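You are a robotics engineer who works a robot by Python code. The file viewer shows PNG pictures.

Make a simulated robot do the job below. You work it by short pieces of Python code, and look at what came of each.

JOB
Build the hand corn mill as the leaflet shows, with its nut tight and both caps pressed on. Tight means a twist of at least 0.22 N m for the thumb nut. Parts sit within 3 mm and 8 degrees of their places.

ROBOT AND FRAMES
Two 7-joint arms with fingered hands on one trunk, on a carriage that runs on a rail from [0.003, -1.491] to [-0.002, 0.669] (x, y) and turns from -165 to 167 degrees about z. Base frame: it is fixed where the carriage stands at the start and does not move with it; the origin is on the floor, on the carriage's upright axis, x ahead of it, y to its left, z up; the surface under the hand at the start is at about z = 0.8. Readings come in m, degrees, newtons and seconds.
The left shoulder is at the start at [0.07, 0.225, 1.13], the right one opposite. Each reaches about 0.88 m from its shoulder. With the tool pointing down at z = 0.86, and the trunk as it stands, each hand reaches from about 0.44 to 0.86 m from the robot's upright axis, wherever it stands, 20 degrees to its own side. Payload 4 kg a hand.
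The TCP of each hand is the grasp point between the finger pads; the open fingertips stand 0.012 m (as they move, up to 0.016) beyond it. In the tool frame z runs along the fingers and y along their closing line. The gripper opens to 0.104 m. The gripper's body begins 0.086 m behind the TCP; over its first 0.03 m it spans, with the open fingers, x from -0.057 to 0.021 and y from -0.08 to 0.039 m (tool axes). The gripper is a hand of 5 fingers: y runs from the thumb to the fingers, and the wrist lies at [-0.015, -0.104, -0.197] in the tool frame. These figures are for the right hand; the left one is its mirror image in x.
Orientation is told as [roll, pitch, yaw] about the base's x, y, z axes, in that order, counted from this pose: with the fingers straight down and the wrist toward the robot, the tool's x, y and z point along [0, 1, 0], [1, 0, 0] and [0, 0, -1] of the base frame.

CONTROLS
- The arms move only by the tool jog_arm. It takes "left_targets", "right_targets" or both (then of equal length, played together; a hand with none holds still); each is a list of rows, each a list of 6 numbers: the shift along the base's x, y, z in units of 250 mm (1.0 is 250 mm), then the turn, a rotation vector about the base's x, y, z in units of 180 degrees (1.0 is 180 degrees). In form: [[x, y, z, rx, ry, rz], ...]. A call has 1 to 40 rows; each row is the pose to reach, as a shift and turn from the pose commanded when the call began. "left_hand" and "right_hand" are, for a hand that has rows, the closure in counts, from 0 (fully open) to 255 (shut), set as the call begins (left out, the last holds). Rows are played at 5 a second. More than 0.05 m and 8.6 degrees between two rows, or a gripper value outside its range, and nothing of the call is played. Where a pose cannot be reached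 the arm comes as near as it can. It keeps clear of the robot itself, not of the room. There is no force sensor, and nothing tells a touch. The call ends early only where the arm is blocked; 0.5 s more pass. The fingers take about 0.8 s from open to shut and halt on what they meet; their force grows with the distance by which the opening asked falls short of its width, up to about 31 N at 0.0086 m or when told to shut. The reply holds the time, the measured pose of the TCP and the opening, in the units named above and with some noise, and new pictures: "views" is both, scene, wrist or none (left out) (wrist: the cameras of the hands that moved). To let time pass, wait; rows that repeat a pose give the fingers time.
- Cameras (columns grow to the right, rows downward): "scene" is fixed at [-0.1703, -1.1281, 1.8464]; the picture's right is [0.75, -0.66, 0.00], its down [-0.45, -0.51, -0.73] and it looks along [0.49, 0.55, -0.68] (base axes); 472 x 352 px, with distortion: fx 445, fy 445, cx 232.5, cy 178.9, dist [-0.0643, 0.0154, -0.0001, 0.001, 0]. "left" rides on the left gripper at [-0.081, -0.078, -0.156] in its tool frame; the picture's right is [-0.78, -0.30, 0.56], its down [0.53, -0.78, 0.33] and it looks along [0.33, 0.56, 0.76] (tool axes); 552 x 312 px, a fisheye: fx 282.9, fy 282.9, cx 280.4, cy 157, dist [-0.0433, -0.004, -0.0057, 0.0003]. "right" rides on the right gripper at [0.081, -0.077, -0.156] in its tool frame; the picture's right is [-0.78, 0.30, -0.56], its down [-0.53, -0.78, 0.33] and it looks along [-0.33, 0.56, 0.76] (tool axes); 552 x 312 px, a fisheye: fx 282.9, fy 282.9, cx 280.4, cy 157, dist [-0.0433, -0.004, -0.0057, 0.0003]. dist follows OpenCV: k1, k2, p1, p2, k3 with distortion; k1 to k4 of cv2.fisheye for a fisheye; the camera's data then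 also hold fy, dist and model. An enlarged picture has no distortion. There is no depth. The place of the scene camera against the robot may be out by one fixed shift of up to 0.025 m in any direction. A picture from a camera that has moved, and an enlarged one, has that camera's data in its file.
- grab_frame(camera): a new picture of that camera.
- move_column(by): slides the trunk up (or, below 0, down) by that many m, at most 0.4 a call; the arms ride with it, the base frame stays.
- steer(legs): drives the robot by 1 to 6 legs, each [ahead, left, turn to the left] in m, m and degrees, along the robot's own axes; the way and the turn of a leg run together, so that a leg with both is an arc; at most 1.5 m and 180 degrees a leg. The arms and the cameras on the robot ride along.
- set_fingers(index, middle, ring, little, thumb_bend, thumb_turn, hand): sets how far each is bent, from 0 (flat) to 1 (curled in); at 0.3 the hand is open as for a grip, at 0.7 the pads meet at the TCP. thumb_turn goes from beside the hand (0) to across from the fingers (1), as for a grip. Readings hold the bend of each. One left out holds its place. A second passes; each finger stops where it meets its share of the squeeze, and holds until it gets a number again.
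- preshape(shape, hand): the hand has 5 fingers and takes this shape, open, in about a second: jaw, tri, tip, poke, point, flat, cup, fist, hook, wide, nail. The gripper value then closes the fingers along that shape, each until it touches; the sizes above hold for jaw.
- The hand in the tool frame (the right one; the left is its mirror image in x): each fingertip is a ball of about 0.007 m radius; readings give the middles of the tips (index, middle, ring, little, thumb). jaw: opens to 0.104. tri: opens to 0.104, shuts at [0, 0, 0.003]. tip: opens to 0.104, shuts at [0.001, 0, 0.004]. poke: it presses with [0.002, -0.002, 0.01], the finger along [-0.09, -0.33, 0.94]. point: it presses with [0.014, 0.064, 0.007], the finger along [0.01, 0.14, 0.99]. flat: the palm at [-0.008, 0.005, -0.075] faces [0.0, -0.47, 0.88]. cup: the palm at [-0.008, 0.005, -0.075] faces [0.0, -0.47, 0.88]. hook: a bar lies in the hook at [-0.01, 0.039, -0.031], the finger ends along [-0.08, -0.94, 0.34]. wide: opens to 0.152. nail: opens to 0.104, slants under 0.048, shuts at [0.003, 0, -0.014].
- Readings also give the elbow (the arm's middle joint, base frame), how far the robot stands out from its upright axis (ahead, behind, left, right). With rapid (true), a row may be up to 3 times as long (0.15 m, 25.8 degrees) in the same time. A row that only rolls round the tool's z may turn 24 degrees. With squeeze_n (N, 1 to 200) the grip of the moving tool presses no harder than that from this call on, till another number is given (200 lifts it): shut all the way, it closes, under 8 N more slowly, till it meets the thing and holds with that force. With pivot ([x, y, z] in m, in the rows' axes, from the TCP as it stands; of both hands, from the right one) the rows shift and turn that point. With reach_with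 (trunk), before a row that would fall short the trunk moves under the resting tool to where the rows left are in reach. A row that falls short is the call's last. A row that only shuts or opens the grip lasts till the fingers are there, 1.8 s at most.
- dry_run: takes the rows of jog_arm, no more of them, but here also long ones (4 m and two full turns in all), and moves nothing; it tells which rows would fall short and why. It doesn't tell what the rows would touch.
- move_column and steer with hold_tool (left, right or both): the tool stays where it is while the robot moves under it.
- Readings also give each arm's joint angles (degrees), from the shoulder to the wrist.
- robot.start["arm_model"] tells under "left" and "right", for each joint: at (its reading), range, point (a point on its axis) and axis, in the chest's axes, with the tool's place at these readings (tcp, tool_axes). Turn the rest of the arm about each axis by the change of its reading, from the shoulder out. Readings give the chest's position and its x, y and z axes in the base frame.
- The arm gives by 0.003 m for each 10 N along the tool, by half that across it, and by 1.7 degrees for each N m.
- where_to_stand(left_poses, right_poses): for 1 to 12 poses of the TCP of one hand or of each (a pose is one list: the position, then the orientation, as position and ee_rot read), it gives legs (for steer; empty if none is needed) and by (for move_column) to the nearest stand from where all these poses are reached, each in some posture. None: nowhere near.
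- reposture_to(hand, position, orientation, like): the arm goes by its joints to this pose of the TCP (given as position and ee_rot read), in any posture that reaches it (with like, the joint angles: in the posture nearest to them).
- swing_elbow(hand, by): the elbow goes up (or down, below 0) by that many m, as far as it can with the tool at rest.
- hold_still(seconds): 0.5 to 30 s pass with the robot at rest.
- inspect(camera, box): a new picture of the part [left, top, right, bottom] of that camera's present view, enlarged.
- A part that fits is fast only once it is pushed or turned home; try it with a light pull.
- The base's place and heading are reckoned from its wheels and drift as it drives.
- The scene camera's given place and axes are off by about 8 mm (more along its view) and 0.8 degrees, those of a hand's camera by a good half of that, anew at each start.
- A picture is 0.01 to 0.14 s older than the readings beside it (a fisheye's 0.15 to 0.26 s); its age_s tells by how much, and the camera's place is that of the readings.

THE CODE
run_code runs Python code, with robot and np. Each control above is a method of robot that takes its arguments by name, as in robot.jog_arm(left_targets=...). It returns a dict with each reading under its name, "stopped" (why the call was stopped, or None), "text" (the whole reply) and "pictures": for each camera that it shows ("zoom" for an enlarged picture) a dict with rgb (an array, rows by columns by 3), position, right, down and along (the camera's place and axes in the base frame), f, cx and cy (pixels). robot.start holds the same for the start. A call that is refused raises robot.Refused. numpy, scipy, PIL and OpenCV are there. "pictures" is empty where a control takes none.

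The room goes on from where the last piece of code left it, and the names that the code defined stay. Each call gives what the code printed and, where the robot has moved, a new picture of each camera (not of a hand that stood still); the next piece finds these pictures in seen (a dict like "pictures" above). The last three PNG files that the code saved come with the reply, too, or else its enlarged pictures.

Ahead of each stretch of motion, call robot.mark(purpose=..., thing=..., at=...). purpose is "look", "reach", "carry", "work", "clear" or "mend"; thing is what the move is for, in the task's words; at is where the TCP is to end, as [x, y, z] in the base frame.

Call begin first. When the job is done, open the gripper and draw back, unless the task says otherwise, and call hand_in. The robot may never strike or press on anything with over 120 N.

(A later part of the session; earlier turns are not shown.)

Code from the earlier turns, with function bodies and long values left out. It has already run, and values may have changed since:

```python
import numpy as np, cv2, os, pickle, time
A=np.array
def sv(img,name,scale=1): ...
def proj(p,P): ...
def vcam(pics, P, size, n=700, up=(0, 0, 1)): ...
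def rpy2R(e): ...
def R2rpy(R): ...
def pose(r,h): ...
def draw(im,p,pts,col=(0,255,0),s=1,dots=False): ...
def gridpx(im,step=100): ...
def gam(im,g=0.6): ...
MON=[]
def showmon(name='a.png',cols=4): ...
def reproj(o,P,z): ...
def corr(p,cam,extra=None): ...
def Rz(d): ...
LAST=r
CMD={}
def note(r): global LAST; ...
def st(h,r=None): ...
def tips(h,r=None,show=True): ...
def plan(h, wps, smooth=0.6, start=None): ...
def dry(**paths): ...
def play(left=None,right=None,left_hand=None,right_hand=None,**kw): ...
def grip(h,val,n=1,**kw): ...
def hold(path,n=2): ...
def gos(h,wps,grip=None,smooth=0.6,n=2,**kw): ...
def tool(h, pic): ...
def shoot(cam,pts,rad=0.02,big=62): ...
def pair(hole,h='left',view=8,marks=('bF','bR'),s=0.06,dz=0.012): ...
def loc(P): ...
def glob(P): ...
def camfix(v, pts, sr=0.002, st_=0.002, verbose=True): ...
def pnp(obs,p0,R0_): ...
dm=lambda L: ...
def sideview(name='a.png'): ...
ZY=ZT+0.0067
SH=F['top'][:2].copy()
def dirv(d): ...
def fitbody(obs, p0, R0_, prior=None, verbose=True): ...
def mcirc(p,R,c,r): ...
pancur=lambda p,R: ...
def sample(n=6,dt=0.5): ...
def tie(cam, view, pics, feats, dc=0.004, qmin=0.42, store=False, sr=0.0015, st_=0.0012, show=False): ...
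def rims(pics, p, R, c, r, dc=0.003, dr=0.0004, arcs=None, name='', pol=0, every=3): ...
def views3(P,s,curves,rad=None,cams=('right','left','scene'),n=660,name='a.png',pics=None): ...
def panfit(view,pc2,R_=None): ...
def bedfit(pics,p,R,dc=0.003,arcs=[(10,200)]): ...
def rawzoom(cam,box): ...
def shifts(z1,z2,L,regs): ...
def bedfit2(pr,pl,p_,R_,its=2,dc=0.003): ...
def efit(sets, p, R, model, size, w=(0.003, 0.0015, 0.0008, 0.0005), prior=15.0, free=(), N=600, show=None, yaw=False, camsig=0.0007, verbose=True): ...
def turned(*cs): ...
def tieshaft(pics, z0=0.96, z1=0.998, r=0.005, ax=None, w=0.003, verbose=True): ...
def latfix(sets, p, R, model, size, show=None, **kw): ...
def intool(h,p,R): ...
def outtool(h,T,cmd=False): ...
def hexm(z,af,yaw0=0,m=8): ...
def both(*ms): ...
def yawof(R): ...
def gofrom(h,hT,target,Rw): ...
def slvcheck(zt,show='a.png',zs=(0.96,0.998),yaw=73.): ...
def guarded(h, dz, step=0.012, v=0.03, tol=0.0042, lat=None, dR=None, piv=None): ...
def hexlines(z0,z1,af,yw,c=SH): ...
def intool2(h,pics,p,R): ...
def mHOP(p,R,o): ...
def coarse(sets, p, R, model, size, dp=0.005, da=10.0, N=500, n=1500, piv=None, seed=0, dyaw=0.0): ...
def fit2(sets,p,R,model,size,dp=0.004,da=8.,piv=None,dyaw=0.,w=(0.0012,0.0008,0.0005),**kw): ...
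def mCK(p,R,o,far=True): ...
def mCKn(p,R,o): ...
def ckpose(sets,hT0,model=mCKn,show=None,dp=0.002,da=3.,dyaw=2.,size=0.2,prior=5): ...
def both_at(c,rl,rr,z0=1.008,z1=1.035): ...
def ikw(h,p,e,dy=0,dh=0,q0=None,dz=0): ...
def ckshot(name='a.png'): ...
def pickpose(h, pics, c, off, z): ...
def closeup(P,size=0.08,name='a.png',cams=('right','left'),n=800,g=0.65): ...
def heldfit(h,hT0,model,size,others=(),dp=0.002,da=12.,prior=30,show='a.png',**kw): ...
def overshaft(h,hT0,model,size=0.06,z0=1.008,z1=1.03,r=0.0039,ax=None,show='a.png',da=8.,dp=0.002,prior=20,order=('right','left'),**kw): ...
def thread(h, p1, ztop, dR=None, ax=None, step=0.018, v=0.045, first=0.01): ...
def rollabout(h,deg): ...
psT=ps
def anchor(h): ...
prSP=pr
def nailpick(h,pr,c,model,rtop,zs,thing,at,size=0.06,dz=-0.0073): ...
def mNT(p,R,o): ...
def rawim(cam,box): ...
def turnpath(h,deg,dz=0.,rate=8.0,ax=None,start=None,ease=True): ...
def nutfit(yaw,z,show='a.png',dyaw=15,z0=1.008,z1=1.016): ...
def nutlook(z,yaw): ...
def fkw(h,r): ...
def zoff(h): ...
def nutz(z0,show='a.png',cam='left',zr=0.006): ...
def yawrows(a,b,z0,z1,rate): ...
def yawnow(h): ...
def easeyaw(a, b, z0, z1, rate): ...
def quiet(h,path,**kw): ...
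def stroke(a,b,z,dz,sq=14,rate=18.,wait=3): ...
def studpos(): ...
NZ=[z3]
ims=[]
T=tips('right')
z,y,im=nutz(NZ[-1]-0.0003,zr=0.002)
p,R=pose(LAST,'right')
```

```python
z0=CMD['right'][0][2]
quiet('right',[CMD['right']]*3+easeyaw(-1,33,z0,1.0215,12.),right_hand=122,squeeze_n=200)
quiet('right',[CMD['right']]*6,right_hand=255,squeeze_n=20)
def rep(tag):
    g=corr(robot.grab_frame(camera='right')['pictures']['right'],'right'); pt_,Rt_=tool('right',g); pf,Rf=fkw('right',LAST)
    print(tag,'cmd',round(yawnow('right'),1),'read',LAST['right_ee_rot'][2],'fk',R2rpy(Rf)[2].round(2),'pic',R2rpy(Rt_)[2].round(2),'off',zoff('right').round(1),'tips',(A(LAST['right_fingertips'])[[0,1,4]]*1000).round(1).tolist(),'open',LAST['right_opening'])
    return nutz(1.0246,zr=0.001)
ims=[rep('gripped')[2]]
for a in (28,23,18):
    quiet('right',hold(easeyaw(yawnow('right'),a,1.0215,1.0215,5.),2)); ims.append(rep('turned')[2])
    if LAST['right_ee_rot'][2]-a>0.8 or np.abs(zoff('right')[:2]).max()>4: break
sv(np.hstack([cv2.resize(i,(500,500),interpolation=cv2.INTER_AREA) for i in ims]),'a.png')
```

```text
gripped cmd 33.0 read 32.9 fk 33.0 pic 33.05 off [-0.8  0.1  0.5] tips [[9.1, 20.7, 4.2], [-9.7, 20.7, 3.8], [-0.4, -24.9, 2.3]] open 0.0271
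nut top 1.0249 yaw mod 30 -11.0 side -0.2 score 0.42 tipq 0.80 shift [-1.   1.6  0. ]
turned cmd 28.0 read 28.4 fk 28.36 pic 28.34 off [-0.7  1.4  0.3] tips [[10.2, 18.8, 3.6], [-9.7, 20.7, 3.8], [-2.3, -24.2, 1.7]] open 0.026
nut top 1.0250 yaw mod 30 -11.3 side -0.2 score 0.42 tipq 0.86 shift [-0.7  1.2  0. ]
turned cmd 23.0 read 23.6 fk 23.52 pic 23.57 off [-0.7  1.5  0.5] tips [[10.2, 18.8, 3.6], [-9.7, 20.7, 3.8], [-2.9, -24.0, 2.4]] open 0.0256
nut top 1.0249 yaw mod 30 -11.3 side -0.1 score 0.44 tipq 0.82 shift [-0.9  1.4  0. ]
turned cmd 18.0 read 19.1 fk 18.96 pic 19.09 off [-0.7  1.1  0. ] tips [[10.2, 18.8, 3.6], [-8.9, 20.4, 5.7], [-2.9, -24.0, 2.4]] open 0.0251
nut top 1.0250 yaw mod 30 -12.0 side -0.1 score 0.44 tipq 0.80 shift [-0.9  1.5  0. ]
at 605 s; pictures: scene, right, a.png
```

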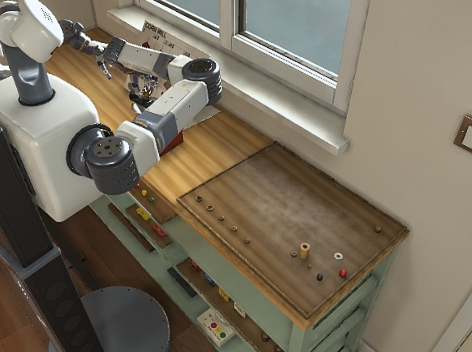

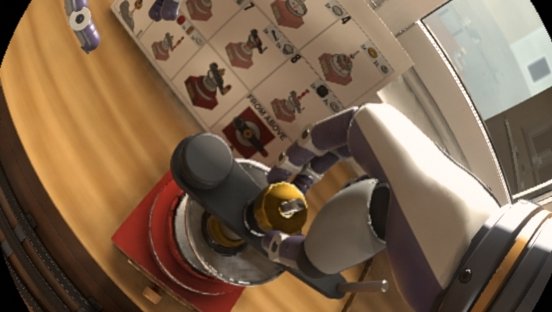

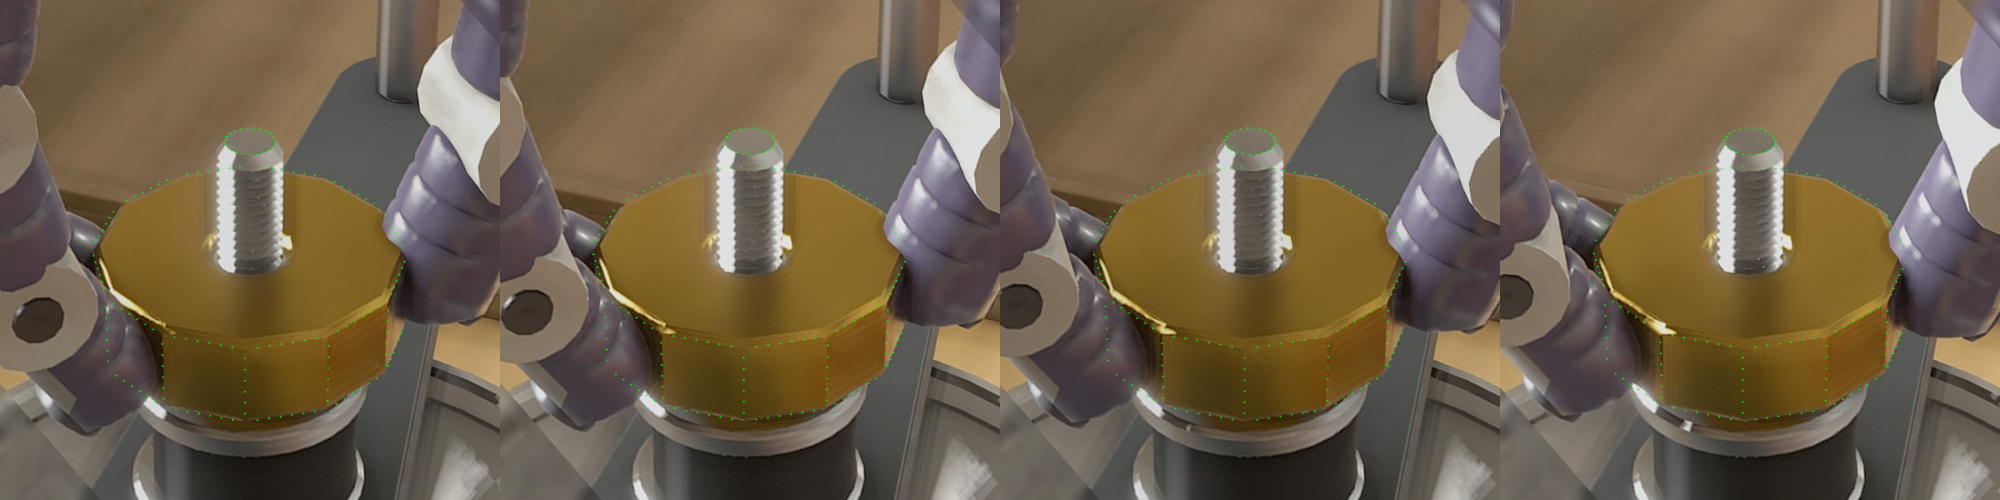

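```python
bc=A([0.457,-0.762,ZY+0.008]); rc=A([0.512,-0.797,ZY+0.008])
vs_=[vcam(prSP,bc,0.035,700),vcam(psT,bc,0.035,700),vcam(psT,rc,0.035,700)]
sv(np.hstack([gridpx(gam(v['rgb'],0.5),50) for v in vs_]),'a.png')
for v in vs_: print(v['position'].round(3),np.degrees(np.arcsin(-v['along'][2])).round(1))
VCAP=vs_
```

```text
[ 0.306 -0.722  0.993] 48.3
[-0.173 -1.129  1.829] 54.2
[-0.173 -1.129  1.829] 53.1
at 605 s; pictures: none, as the robot has not moved
```

```python
vs_=[vcam(prSP,bc,0.03,600),vcam(psT,bc,0.03,600),vcam(psT,rc,0.03,600)]
sv(np.hstack([gridpx(gam(v['rgb'],0.5),50) for v in vs_]),'a.png')
```

```text
at 605 s; pictures: a.png
```

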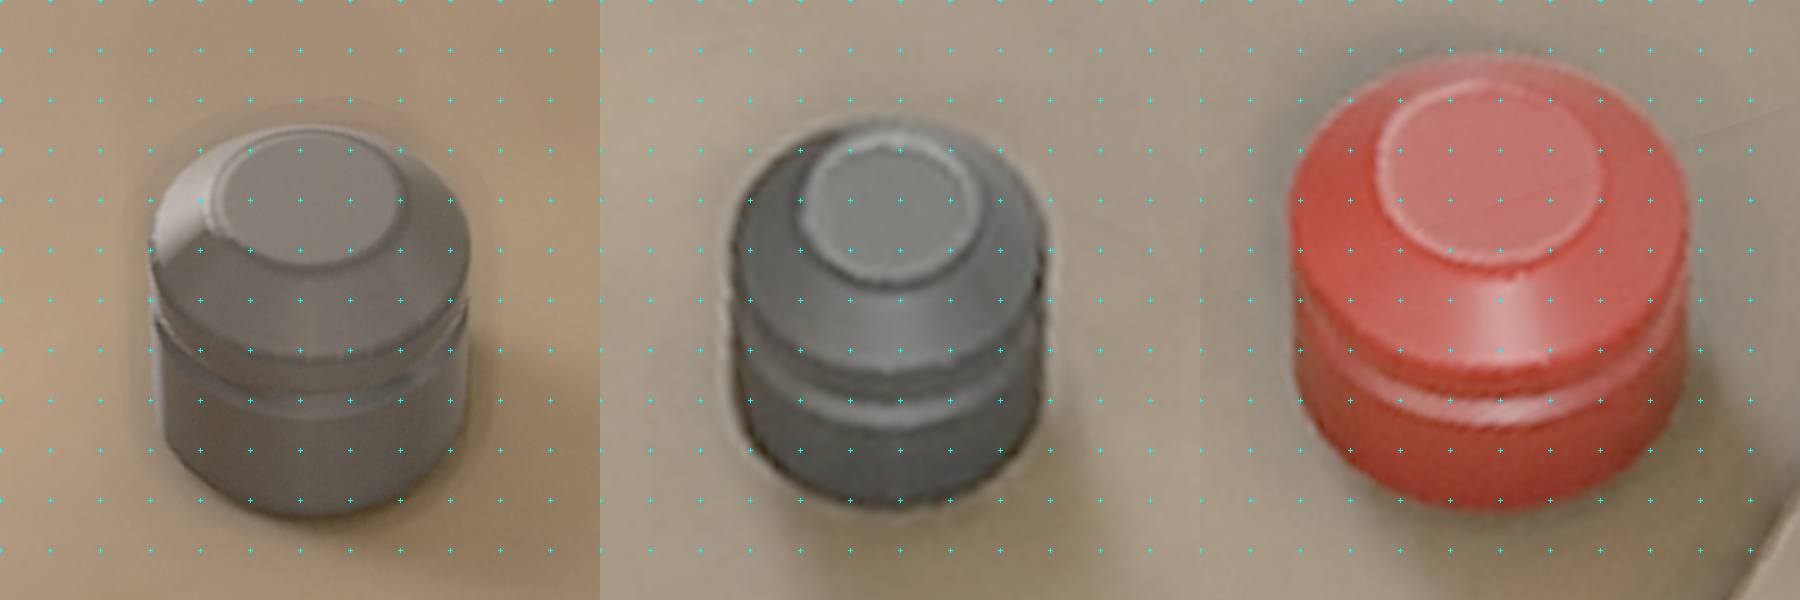

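```python
src='''
def capm(r,rt):
    # origin at the top face
    return turned((0,rt,'all'),(-0.003,r,(-100,100)),(-0.0148,r-0.0002,(-70,70)),('side',-0.0145,-0.0085,r,r),(-0.0076,r,(-60,60)))
mBC=capm(0.008,0.0046); mRC=capm(0.010,0.0057)
'''
open('/workdir/lib20.py','a').write(src); exec(src)
p0=CMD['right'][0]; bc=A([0.457,-0.762,ZY+0.0152])
path=[CMD['right']]*3+hold(plan('right',[(p0+A([0,0,0.04]),None,0.1),((0.466,-0.02,1.078),None,0.15),((0.515,-0.16,1.06),(0,0,24),0.22),((0.52,-0.46,0.965),(0,-1,34),0.235),((0.462,-0.71,0.90),(0,-1.2,45),0.23),((bc[0],bc[1],0.868),None,0.15),((bc[0],bc[1],0.846),None,0.06)]),3)
if dry(right=path):
    robot.mark(purpose='clear',thing='thumb nut',at=[0.46,0.0,1.07])
    k=next(i for i,(p,R) in enumerate(path) if p[1]<0.0); print(k,len(path))
    play(right=path[:k+1],right_hand=122,squeeze_n=200)
    robot.mark(purpose='reach',thing='black cap',at=[bc[0],bc[1],0.820])
    play(right=path[k+1:],right_hand=182); tips('right')
    pl=shoot('left',[(A([SH[0],SH[1]-0.02,0.99]),0.1),(A([SH[0],SH[1],1.02]),0.035)],big=80); pr=shoot('right',[(bc,0.02)],big=100)
    p1,R1=fit2([pr,prSP,psT],bc,np.eye(3),mBC,0.035,dp=0.003,da=0.3,prior=0.3,camsig=0.003,show='a.png',N=600)
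    c1,cR1=fit2([pl],A([SH[0],SH[1],0.987]),Rz(8),mCK,0.26,dp=0.002,da=1,dyaw=4,prior=3,N=1000,yaw=True,show='b.png')
    z,y,im=nutz(1.0246,zr=0.001); sv(im,'c.png')
```

```text
dry right 33 every row is in reach
7 33
right t 607.7 [0.4637, -0.0088, 1.0705] [0.2, -0.2, 18.2] open 0.0543 off mm [ 0.5 -1.3 -0.4] deg [ 0.3 -0.1 -0.1] q [98.6, 1.2, -87.7, 98.1, 61.8, -88.9, 86.9] elbow [0.4325, -0.3679, 1.2589] chest z 1.2064
right t 612.7 [0.4565, -0.7624, 0.8461] [0.1, -1.4, 45.0] open 0.0301 off mm [-0.5 -0.4  0.1] deg [ 0.2 -0.1  0. ] q [80.1, 96.9, -111.4, 78.5, 144.0, -47.3, -86.3] elbow [0.1247, -0.7695, 1.1984] chest z 1.203
right tri bend [0.59, 0.59, 0.95, 0.96, 0.59, 1.0] tips mm [[8.1, 21.8, 3.7], [-9.3, 22.4, 4.5], [-25.1, -7.0, -54.8], [-36.7, -7.4, -62.4], [-0.2, -22.5, 2.6]]
coarse [ 0.4558 -0.7621  0.8257] [0.004 0.003 1.   ] score 1.22
efit p [ 0.4578 -0.7609  0.8216] rpy [-0.3  1.1 -0. ] axis [0.019 0.005 1.   ] sd [0.4 0.  0.6] [0.2 0.2 0.1] cam shift mm [[1.6, -1.4], [0.0, -0.7]] n 495
coarse [0.4497 0.0346 0.9854] [-0.003 -0.008  1.   ] score 0.48
efit p [0.4497 0.0348 0.9856] rpy [0.6 0.4 5.5] axis [ 0.008 -0.009  1.   ] sd [0.1 0.2 0.2] [0.1 0.1 0. ] cam shift mm [] n 324
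nut top 1.0249 yaw mod 30 -10.4 side -0.3 score 0.49 tipq 0.79 shift [-1.   1.6  0. ]
at 613 s; pictures: scene, right, a.png, b.png, c.png
```

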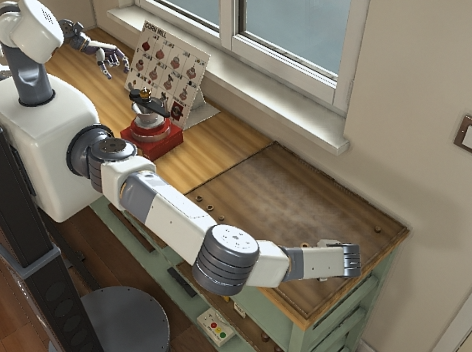

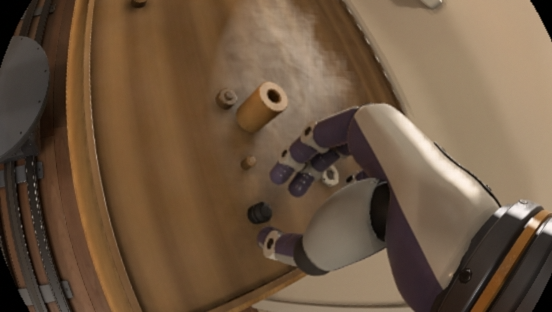

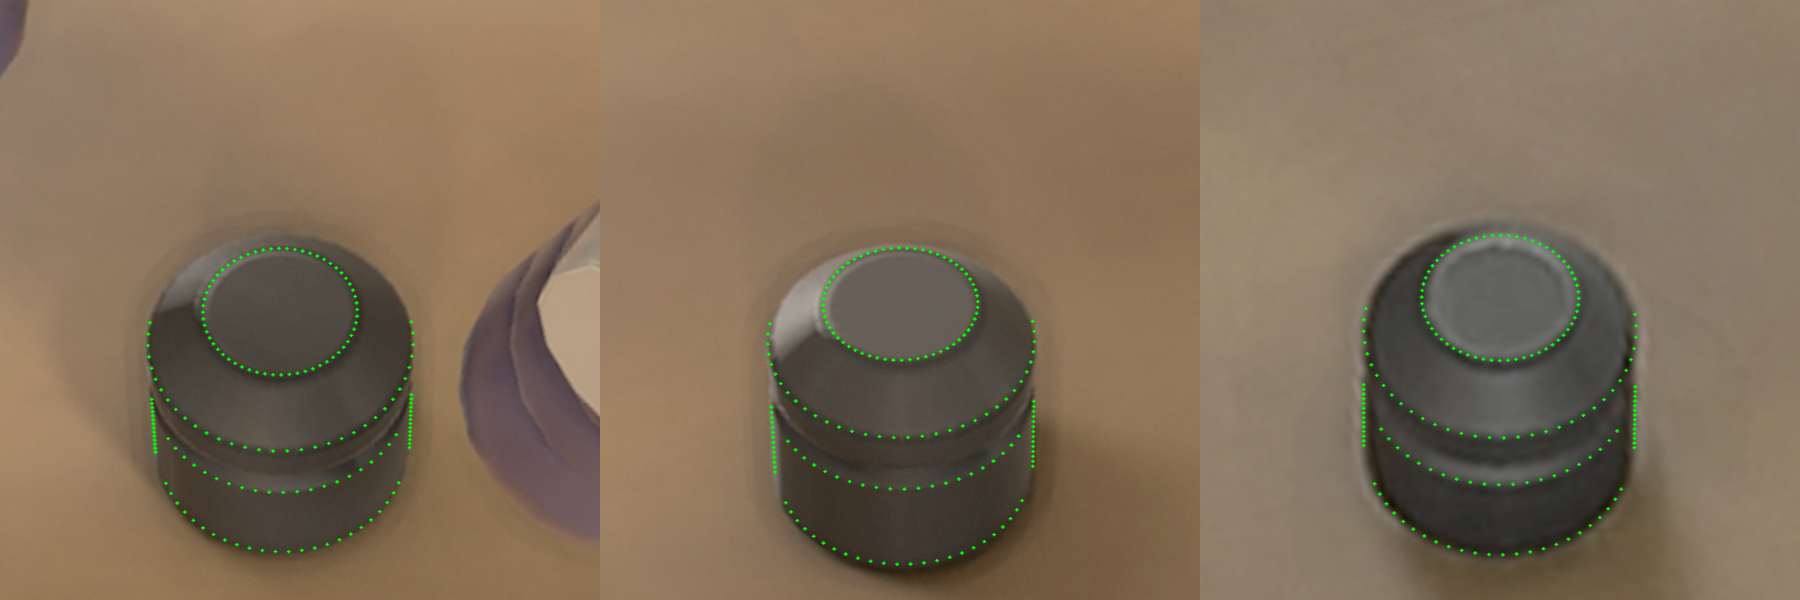

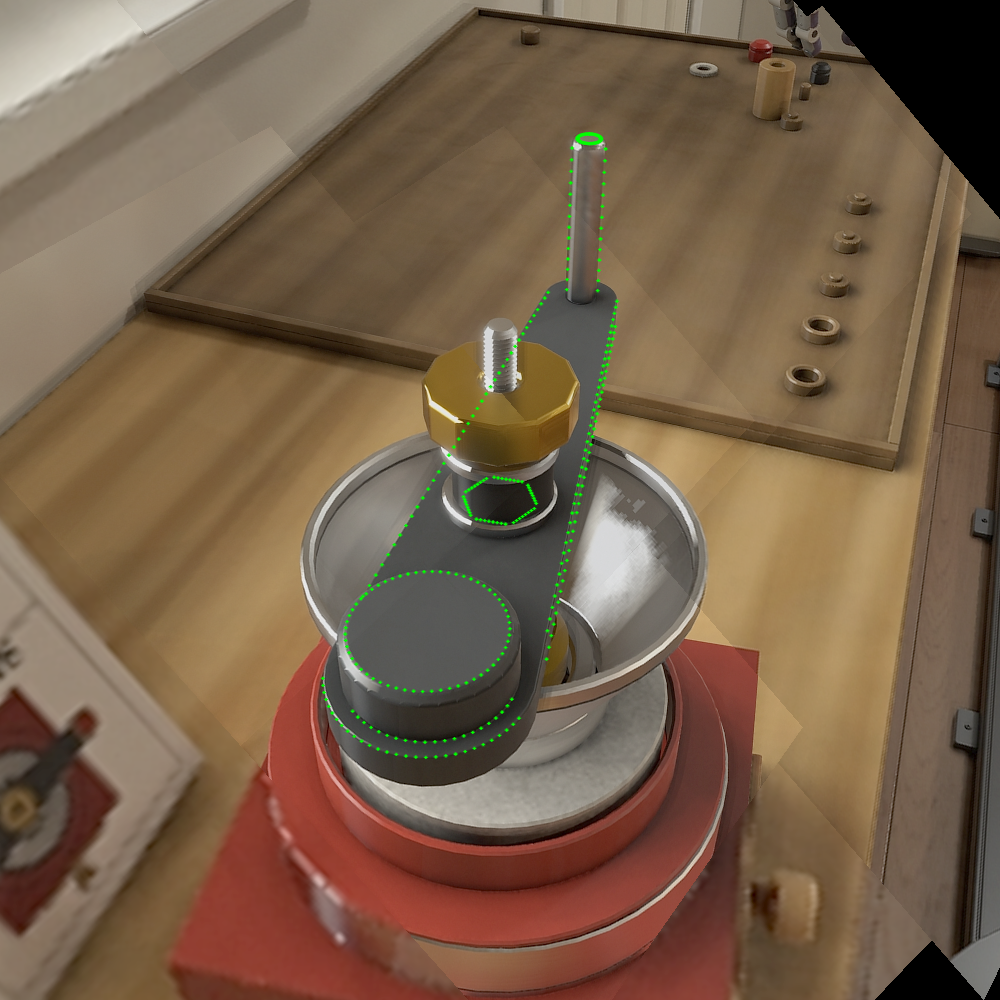

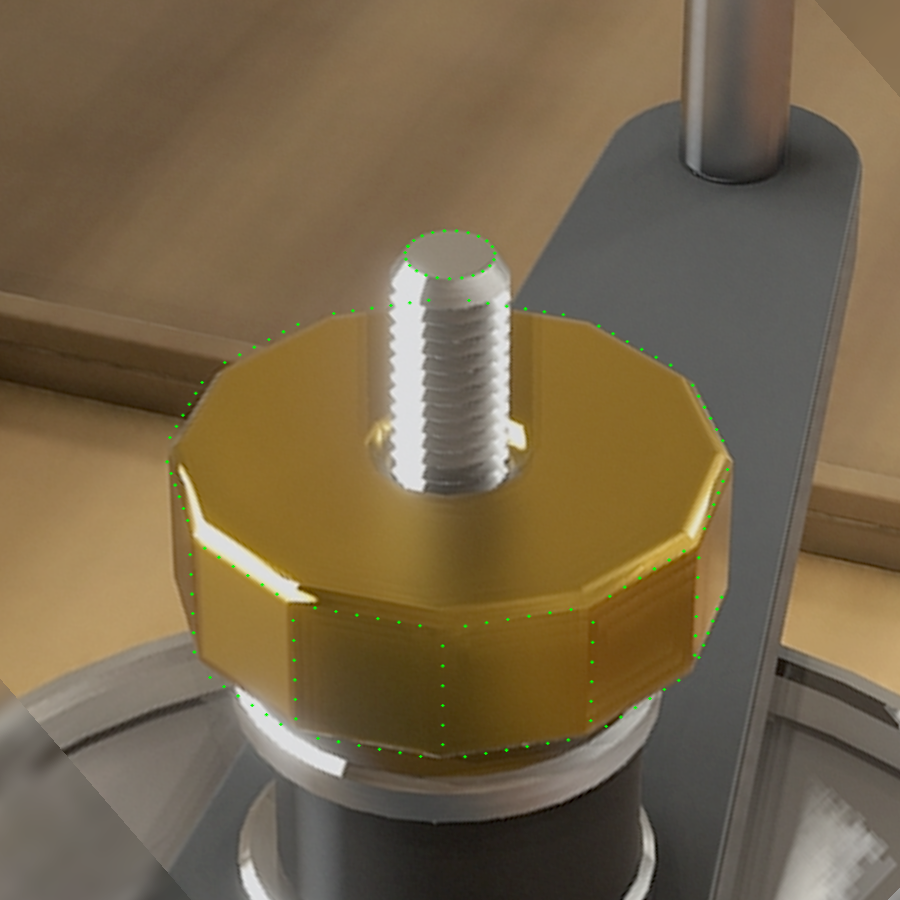

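```python
mBC=capm(0.0079,0.0046)
bc=reproj(pr[0]['position'],p1,ZY+0.015); print(bc)
p=pickpose('right',pr,bc,(-0.0003,0.0005,0.0),0.8203)
gos('right',[(p+A([0,0,0.02]),None,0.02),(p+A([0,0,0.008]),None,0.04),(p,None,0.025)],n=3); tips('right')
q=shoot('right',[(bc,0.03)],big=100); p1,R1=fit2([q],bc,np.eye(3),mBC,0.06,dp=0.002,da=0.3,prior=0.3,show='b.png'); p1=reproj(q[0]['position'],p1,ZY+0.015)
hT0=intool2('right',q,p1,np.eye(3)); print('in tool',(hT0[0]*1000).round(1))
if abs(hT0[0][0]+0.0003)<0.0015 and abs(hT0[0][1])<0.0035:
    grip('right',255,n=7,squeeze_n=9)
    robot.mark(purpose='carry',thing='black cap',at=[SH[0],SH[1],1.044])
    gos('right',[(CMD['right'][0]+A([0,0,0.035]),None,0.045)],n=2); tips('right')
    p1,R1,hT,S=heldfit('right',(A([-0.0003,0.0,hT0[0][2]]),hT0[1]),mBC,0.05,da=8,dp=0.003)
```

```text
[ 0.4565 -0.7609  0.8236]
arm off [-1.   0.3 -0.9] to [ 0.4566 -0.7612  0.8203]
right t 615.0 [0.4571, -0.7626, 0.8207] [0.1, -1.4, 45.0] open 0.0301 off mm [ 0.5 -1.4  0.4] deg [ 0.2 -0.1  0. ] q [78.6, 94.2, -115.1, 76.1, 150.3, -44.6, -92.0] elbow [0.1368, -0.763, 1.1965] chest z 1.203
right tri bend [0.59, 0.59, 0.95, 0.96, 0.59, 1.0] tips mm [[8.1, 21.8, 3.7], [-9.3, 22.4, 4.5], [-25.1, -7.0, -54.8], [-36.7, -7.4, -62.4], [-0.2, -22.5, 2.6]]
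coarse [ 0.4561 -0.7614  0.8259] [0.007 0.006 1.   ] score 0.499
efit p [ 0.4554 -0.7614  0.8268] rpy [-0.1  0.5 -0. ] axis [0.009 0.003 1.   ] sd [0.4 0.  0.6] [0.2 0.3 0.1] cam shift mm [] n 162
in tool [-1.3  2.1 -1.2]
right t 617.4 [0.4571, -0.7626, 0.8209] [0.1, -1.4, 45.0] open 0.0061 off mm [ 0.5 -1.4  0.6] deg [ 0.2 -0.1  0. ] q [78.6, 94.2, -115.1, 76.2, 150.2, -44.6, -92.0] elbow [0.1381, -0.7662, 1.1947] chest z 1.203
right tri bend [0.67, 0.67, 1.0, 1.0, 0.68, 1.0] tips mm [[8.0, 10.6, 4.8], [-9.5, 11.1, 3.8], [-25.1, -5.3, -64.2], [-36.2, -6.6, -69.0], [0.5, -12.2, 3.4]]
right t 619.7 [0.4563, -0.7635, 0.8562] [0.1, -1.4, 45.0] open 0.0058 off mm [-0.3 -2.3  0.9] deg [ 0.2 -0.1  0. ] q [79.6, 97.6, -109.0, 79.2, 142.3, -48.4, -84.5] elbow [0.1221, -0.7703, 1.2024] chest z 1.203
right tri bend [0.67, 0.68, 1.0, 1.0, 0.68, 1.0] tips mm [[8.0, 10.6, 4.8], [-8.5, 9.8, 3.9], [-24.7, -5.5, -66.2], [-36.5, -4.4, -70.8], [0.2, -11.4, 2.8]]
coarse [ 0.4585 -0.7625  0.8573] [0.018 0.019 1.   ] score 0.412
efit p [ 0.4587 -0.7624  0.8573] rpy [-1.9  1.5  0. ] axis [0.026 0.034 0.999] sd [0.6 0.1 0.8] [0.4 0.6 0.1] cam shift mm [] n 123
in tool [-0.9  1.9 -1.1] axis [ 0.006  0.068 -0.998] tilt 2.4
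at 620 s; pictures: scene, right, b.png, a.png
```

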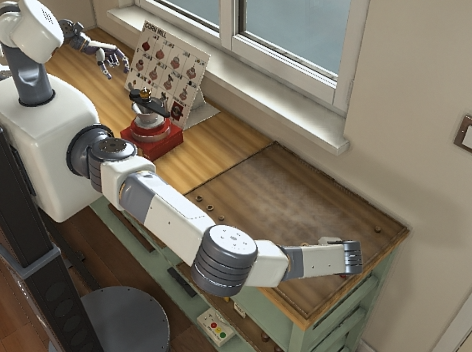

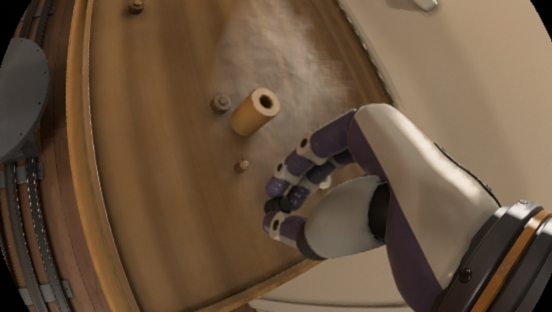

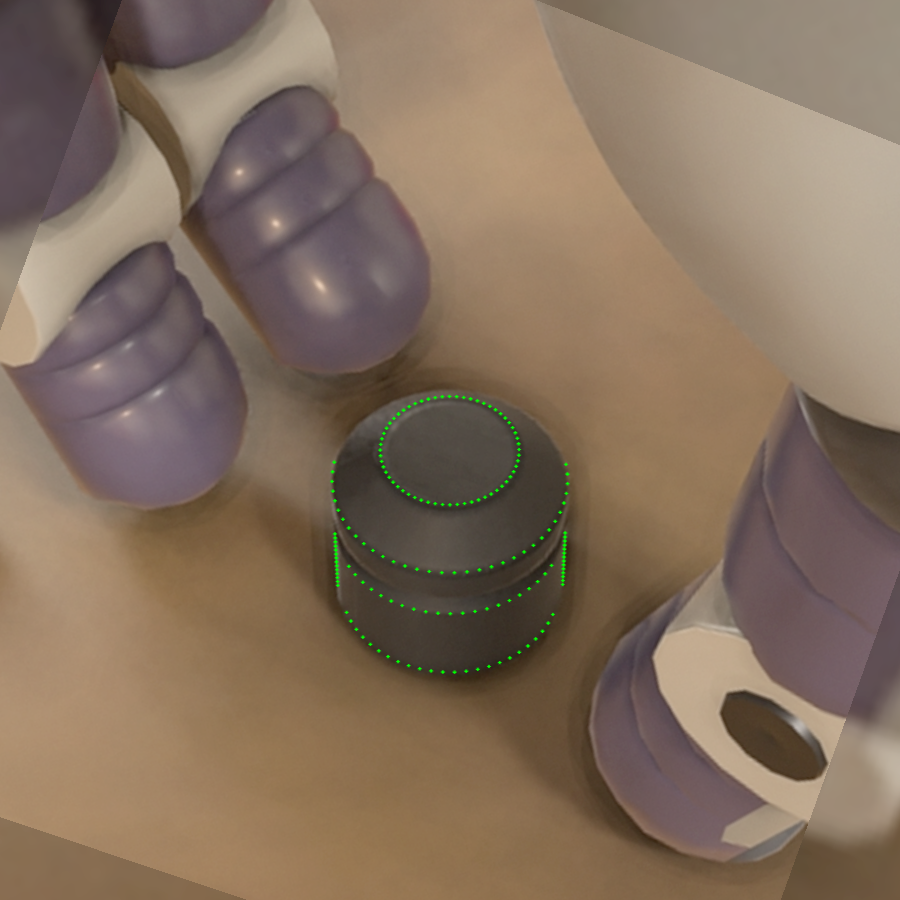

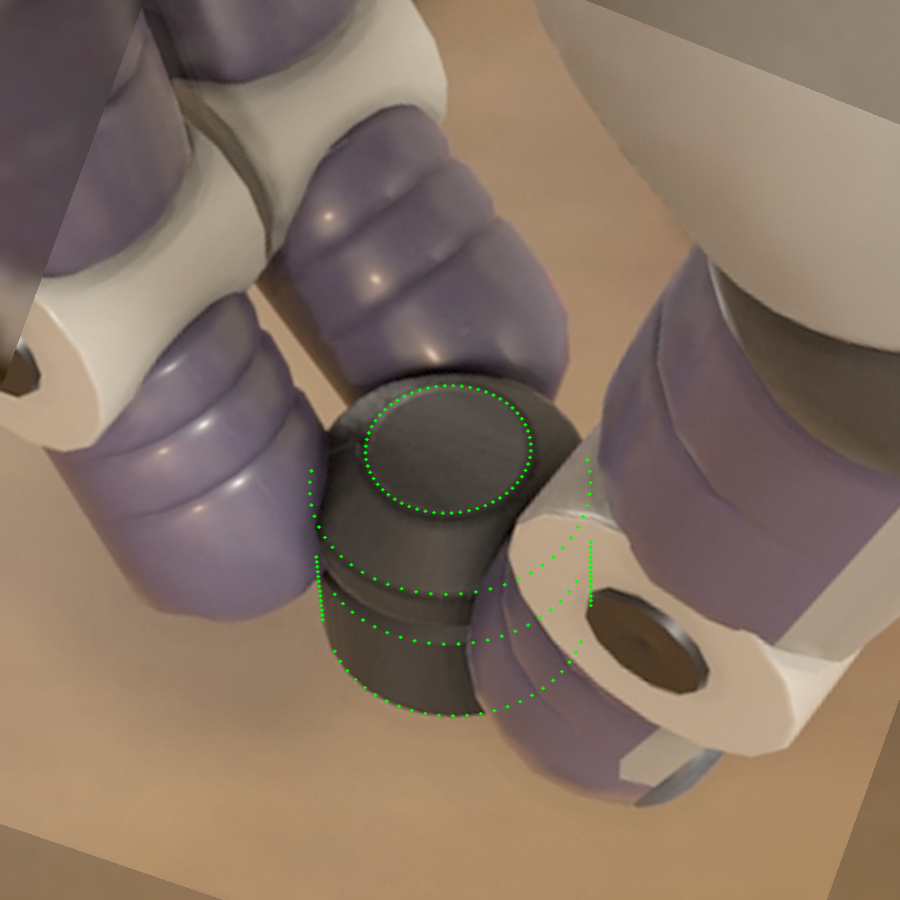

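```python
hT=(A([-0.0004,0.0013,-0.0022]),hT[1])
Rt=rpy2R((0,-3.0,28)); pt=A([SH[0]+0.0008,SH[1]+0.001,1.0600])-Rt@hT[0]
path=hold(plan('right',[((0.462,-0.71,0.905),None,0.15),((0.52,-0.46,0.97),(0,-2,36),0.235),((0.515,-0.15,1.08),Rt,0.235),(pt+A([0.004,-0.015,0.016]),Rt,0.2),(pt,None,0.05)]),4)
def caplook(z,model,ax=None,r=0.0039,z0=1.028,z1=1.036,size=0.045,zr=None,R=np.eye(3)):
    ax=A(SH[:2] if ax is None else ax[:2],float); c=A([ax[0],ax[1],z]); MON.clear(); raw={k:shoot(k,[(c-A([0,0,0.012]),0.028)],big=100) for k in ('right','left')}
    zr=zr or (z0,z1); S=[tieshaft(raw['right'],*zr,r=r,ax=ax),tieshaft(raw['left'],z0,z1,r=r,ax=ax)]; showmon('b.png'); ims=[]
    for s in S:
        v=vcam(s,c-A([0,0,0.012]),size,900); im=np.ascontiguousarray(gam(v['rgb'],0.55))
        for C in model(c,R,v['position'])+turned(('side',-0.035,-0.02,r,r))(c,np.eye(3),v['position']): draw(im,v,C,dots=True)
        ims.append(im)
    sv(np.hstack(ims),'a.png'); return S
if dry(right=path):
    play(right=path); tips('right'); print(zoff('right'))
    S=caplook(1.060,mBC,zr=(1.025,1.031))
```

```text
dry right 29 every row is in reach
right t 625.7 [0.4497, 0.0345, 1.0576] [-0.1, -3.5, 28.4] open 0.0066 off mm [ 0.2 -1.  -0.1] deg [ 0.1 -0.5  0.4] q [96.0, -3.0, -87.9, 96.2, 56.3, -83.7, 80.7] elbow [0.4279, -0.3423, 1.2387] chest z 1.2034
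right tri bend [0.68, 0.69, 1.0, 1.0, 0.68, 1.0] tips mm [[9.6, 10.6, 4.1], [-8.5, 9.5, 3.5], [-24.7, -5.5, -66.2], [-36.5, -4.4, -70.8], [0.2, -11.4, 2.8]]
[-0.8674 -1.6496 -0.2169]
shaft seen 0.5 mm along [0.25 0.97 0.  ]
shaft seen -0.35 mm along [0.94 0.35 0.  ]
at 626 s; pictures: scene, right, b.png, a.png
```

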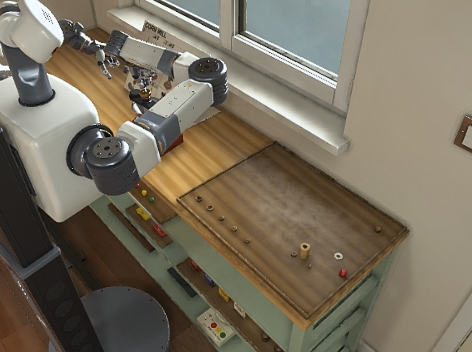

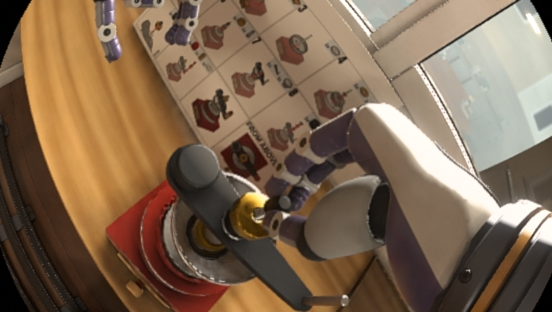

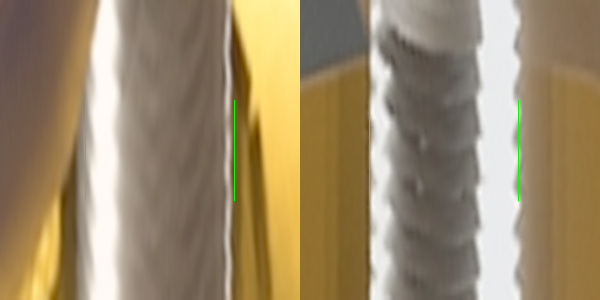

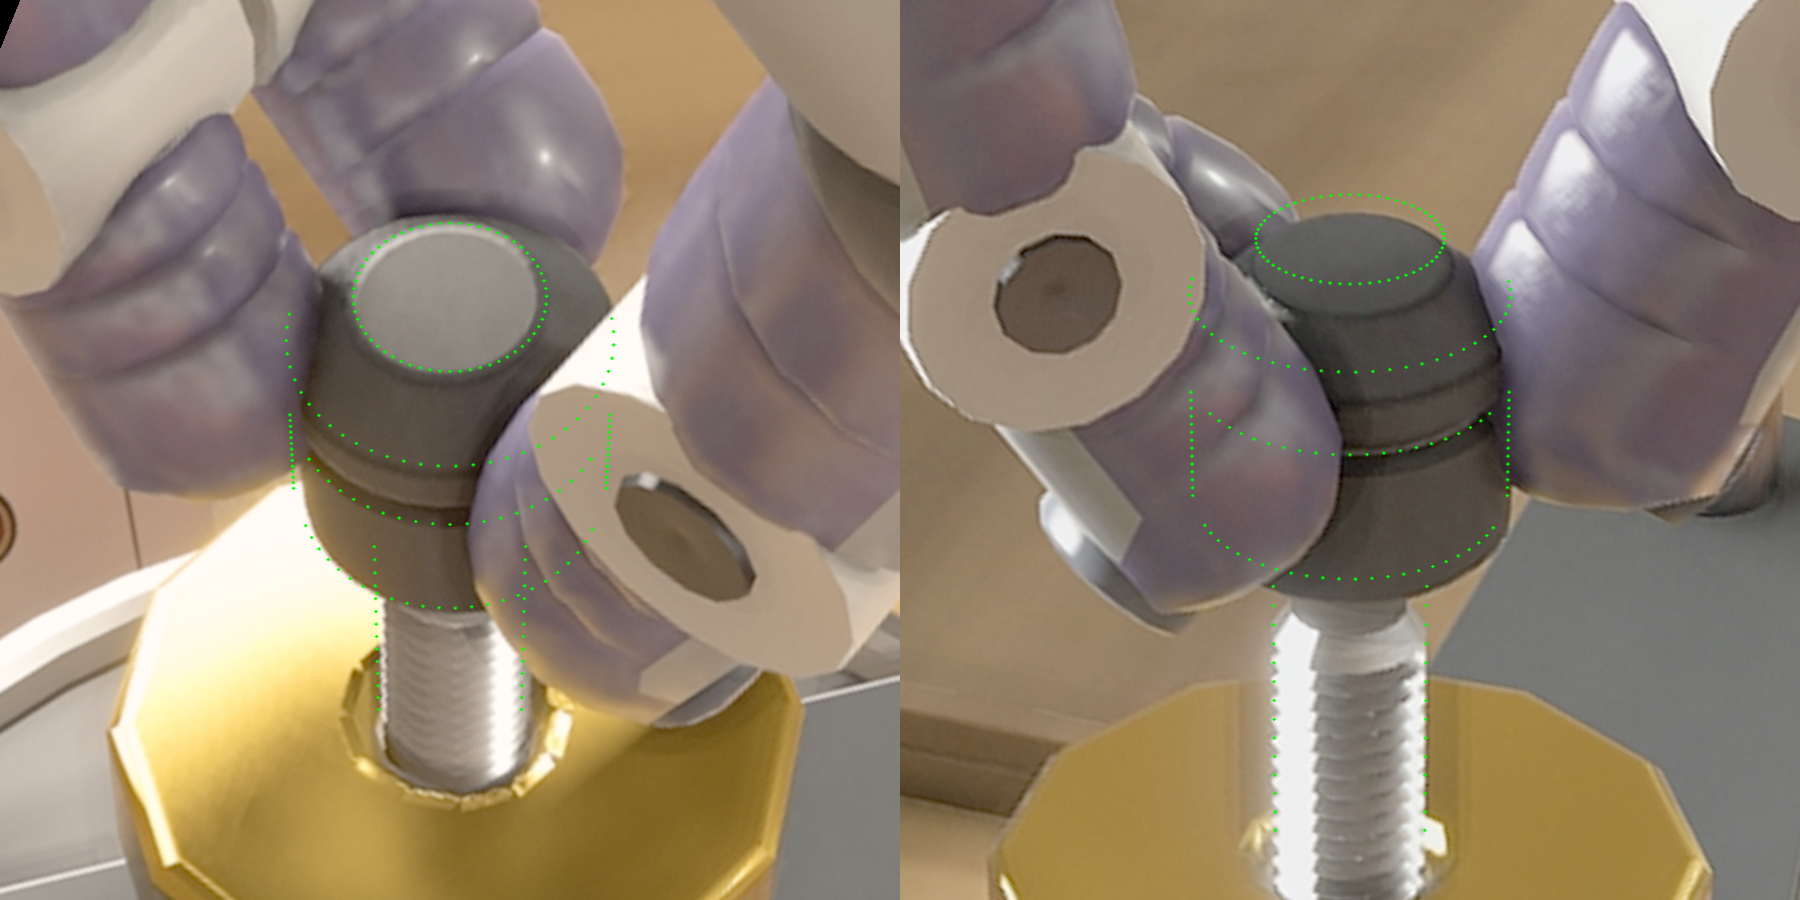

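```python
robot.mark(purpose='work',thing='black cap',at=[SH[0],SH[1],1.041])
lat=A([0.0003,-0.0004,0])
for i in range(4):
    p0,R0_=CMD['right']; quiet('right',[(p0+lat*min(k,2)/2-A([0,0,0.002*min(k,2)]),R0_) for k in (1,2,3)]); lat=lat*0
    e=zoff('right'); print(CMD['right'][0].round(4),e.round(1),(A(LAST['right_fingertips'])[[0,1,4]]*1000).round(1).tolist())
    if e[2]>2.0: break
S=caplook(CMD['right'][0][2]+0.002+e[2]/1000,mBC,z0=1.025,z1=1.029,zr=(1.024,1.027))
```

```text
[0.4498 0.0351 1.0537] [-1.4 -1.8 -0.3] [[9.6, 10.6, 4.1], [-8.5, 9.5, 3.5], [0.2, -11.4, 2.8]]
[0.4498 0.0351 1.0497] [-0.7 -1.8  0.1] [[8.6, 11.2, 3.5], [-8.5, 9.5, 3.5], [0.3, -11.9, 3.3]]
[0.4498 0.0351 1.0457] [-0.8 -1.8  0.2] [[8.6, 11.2, 3.5], [-8.5, 9.5, 3.5], [0.3, -11.9, 3.3]]
[0.4498 0.0351 1.0417] [-2.1 -0.5  1.3] [[8.6, 11.2, 3.5], [-9.0, 9.8, 3.3], [0.2, -11.1, 2.8]]
shaft seen 2.65 mm along [0.24 0.97 0.  ]
shaft seen -1.0 mm along [0.94 0.35 0.  ]
at 630 s; pictures: scene, right, b.png, a.png
```

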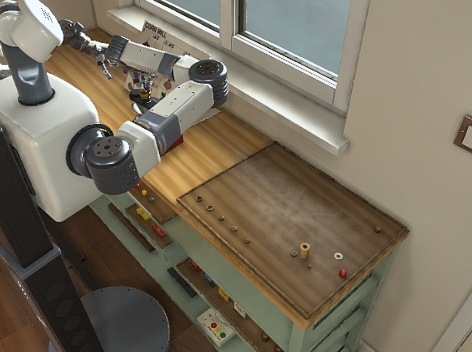

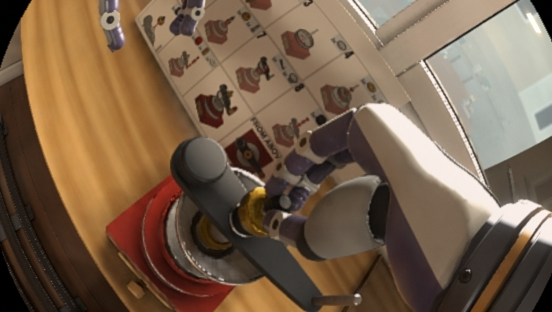

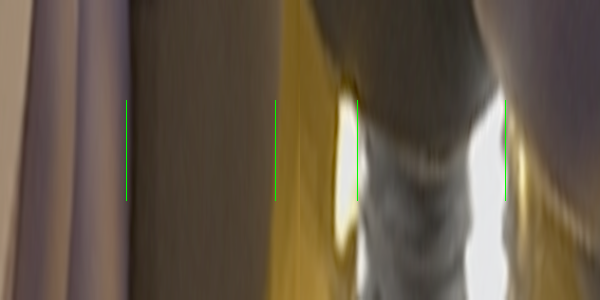

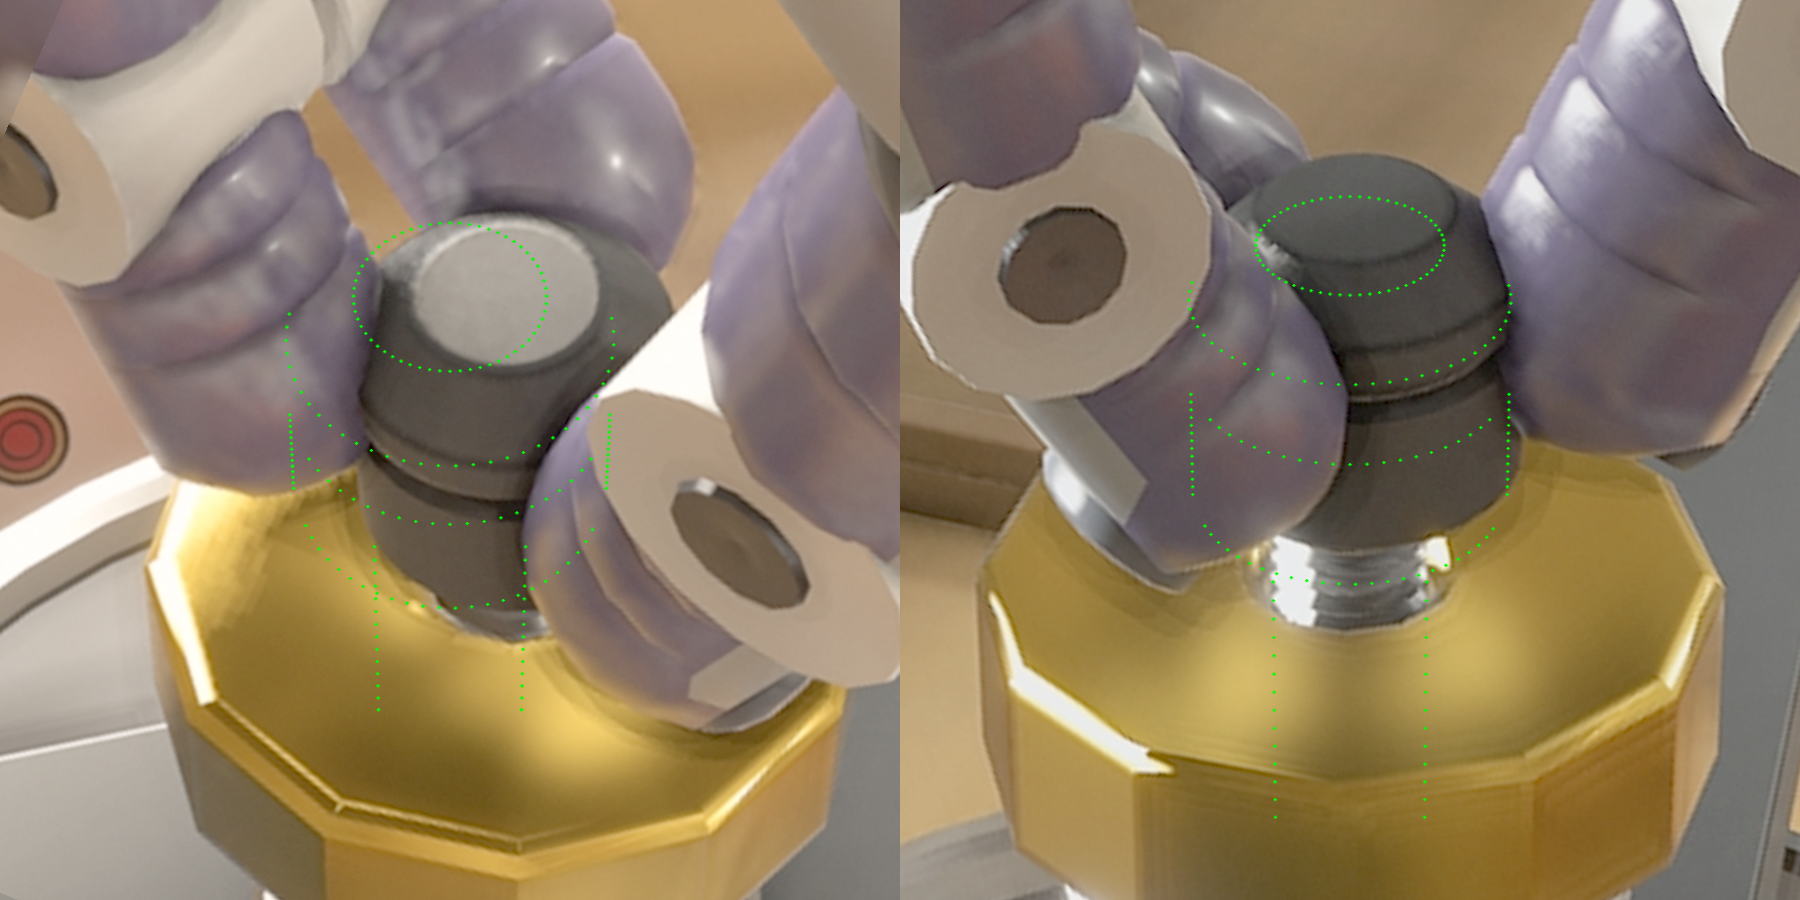

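```python
src='''
def capz(z0,model,ax=None,size=0.04,cam='left',zr=0.004,pics=None):
    # height of an upright cap on a known axis, from one camera, with the nut or the crank in the same picture
    ax=A(SH[:2] if ax is None else ax[:2],float); c=A([ax[0],ax[1],z0]); s=pics or shoot(cam,[(c-A([0,0,0.012]),0.028)],big=100); v=vcam(s,c-A([0,0,0.012]),size,800)
    g=cv2.GaussianBlur(np.sqrt(v['rgb'].astype(np.float32)+6),(0,0),2.0); gx=cv2.Sobel(g,cv2.CV_32F,1,0,ksize=3)/8; gy=cv2.Sobel(g,cv2.CV_32F,0,1,ksize=3)/8
    def cur(z,dx): return model(A([ax[0],ax[1],z])+dx*v['right'],np.eye(3),v['position'])
    def score(z,dx):
        Cs=[proj(v,C) for C in cur(z,dx)]; tt=np.vstack([np.gradient(u,axis=0) for u in Cs]); uv=np.vstack(Cs).astype(np.float32); tt/=np.linalg.norm(tt,axis=1)[:,None]
        a=cv2.remap(gx,uv[None,:,0].copy(),uv[None,:,1].copy(),cv2.INTER_LINEAR)[0]; b=cv2.remap(gy,uv[None,:,0].copy(),uv[None,:,1].copy(),cv2.INTER_LINEAR)[0]
        n=np.linalg.norm(-a*tt[:,1:]+b*tt[:,:1],axis=1); e=np.linalg.norm(a*tt[:,:1]+b*tt[:,1:],axis=1); return np.sqrt(np.maximum(0,n-e)).mean()
    b=max((score(z,d),z,d) for z in z0+np.arange(-zr,zr,0.0002) for d in np.arange(-0.002,0.0021,0.0002))
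    b=max((score(b[1]+i*0.00005,b[2]+k*0.00007),b[1]+i*0.00005,b[2]+k*0.00007) for i in range(-3,4) for k in range(-3,4))
    im=np.ascontiguousarray(gam(v['rgb'],0.55))
    for C in cur(*b[1:]): draw(im,v,C,dots=True)
    print('cap top %.4f side %.1f score %.2f'%(b[1],b[2]*1000,b[0])); return b[1],im
'''
open('/workdir/lib20.py','a').write(src); exec(src)
p0,R0_=CMD['right']; Rp=rpy2R((0,0,28)); axc=A([SH[0]+0.0008,SH[1]+0.001,0]); pp=axc-Rp@A([0.002,-0.002,0.01]); 
play(right=[CMD['right']]*3+plan('right',[(p0+A([0,0,0.015]),None,0.05),(A([pp[0],pp[1],1.072]),Rp,0.06)],smooth=0.4),right_hand=180,squeeze_n=200)
note(robot.preshape(shape='poke',hand='right')); T=tips('right')
zc,im=capz(1.047,mBC); sv(im,'b.png'); S=closeup(A([SH[0],SH[1],1.055]),0.1)
```

```text
right t 632.6 [0.4542, 0.0344, 1.0733] [0.0, -0.5, 28.2] open 0.0321 off mm [ 0.8 -0.5  1.3] deg [ 0.2 -0.4  0.2] q [96.8, -3.5, -85.7, 92.7, 60.5, -84.5, 76.8] elbow [0.426, -0.3434, 1.2461] chest z 1.2057
right poke bend [0.68, 0.9, 0.93, 0.93, 1.0, 0.93] tips mm [[2.5, 4.3, 5.4], [-8.4, -2.9, -40.2], [-25.7, -6.9, -51.8], [-37.6, -7.9, -55.4], [10.3, 0.4, -37.1]]
cap top 1.0475 side 1.5 score 0.40
at 634 s; pictures: scene, right, b.png, a.png
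```

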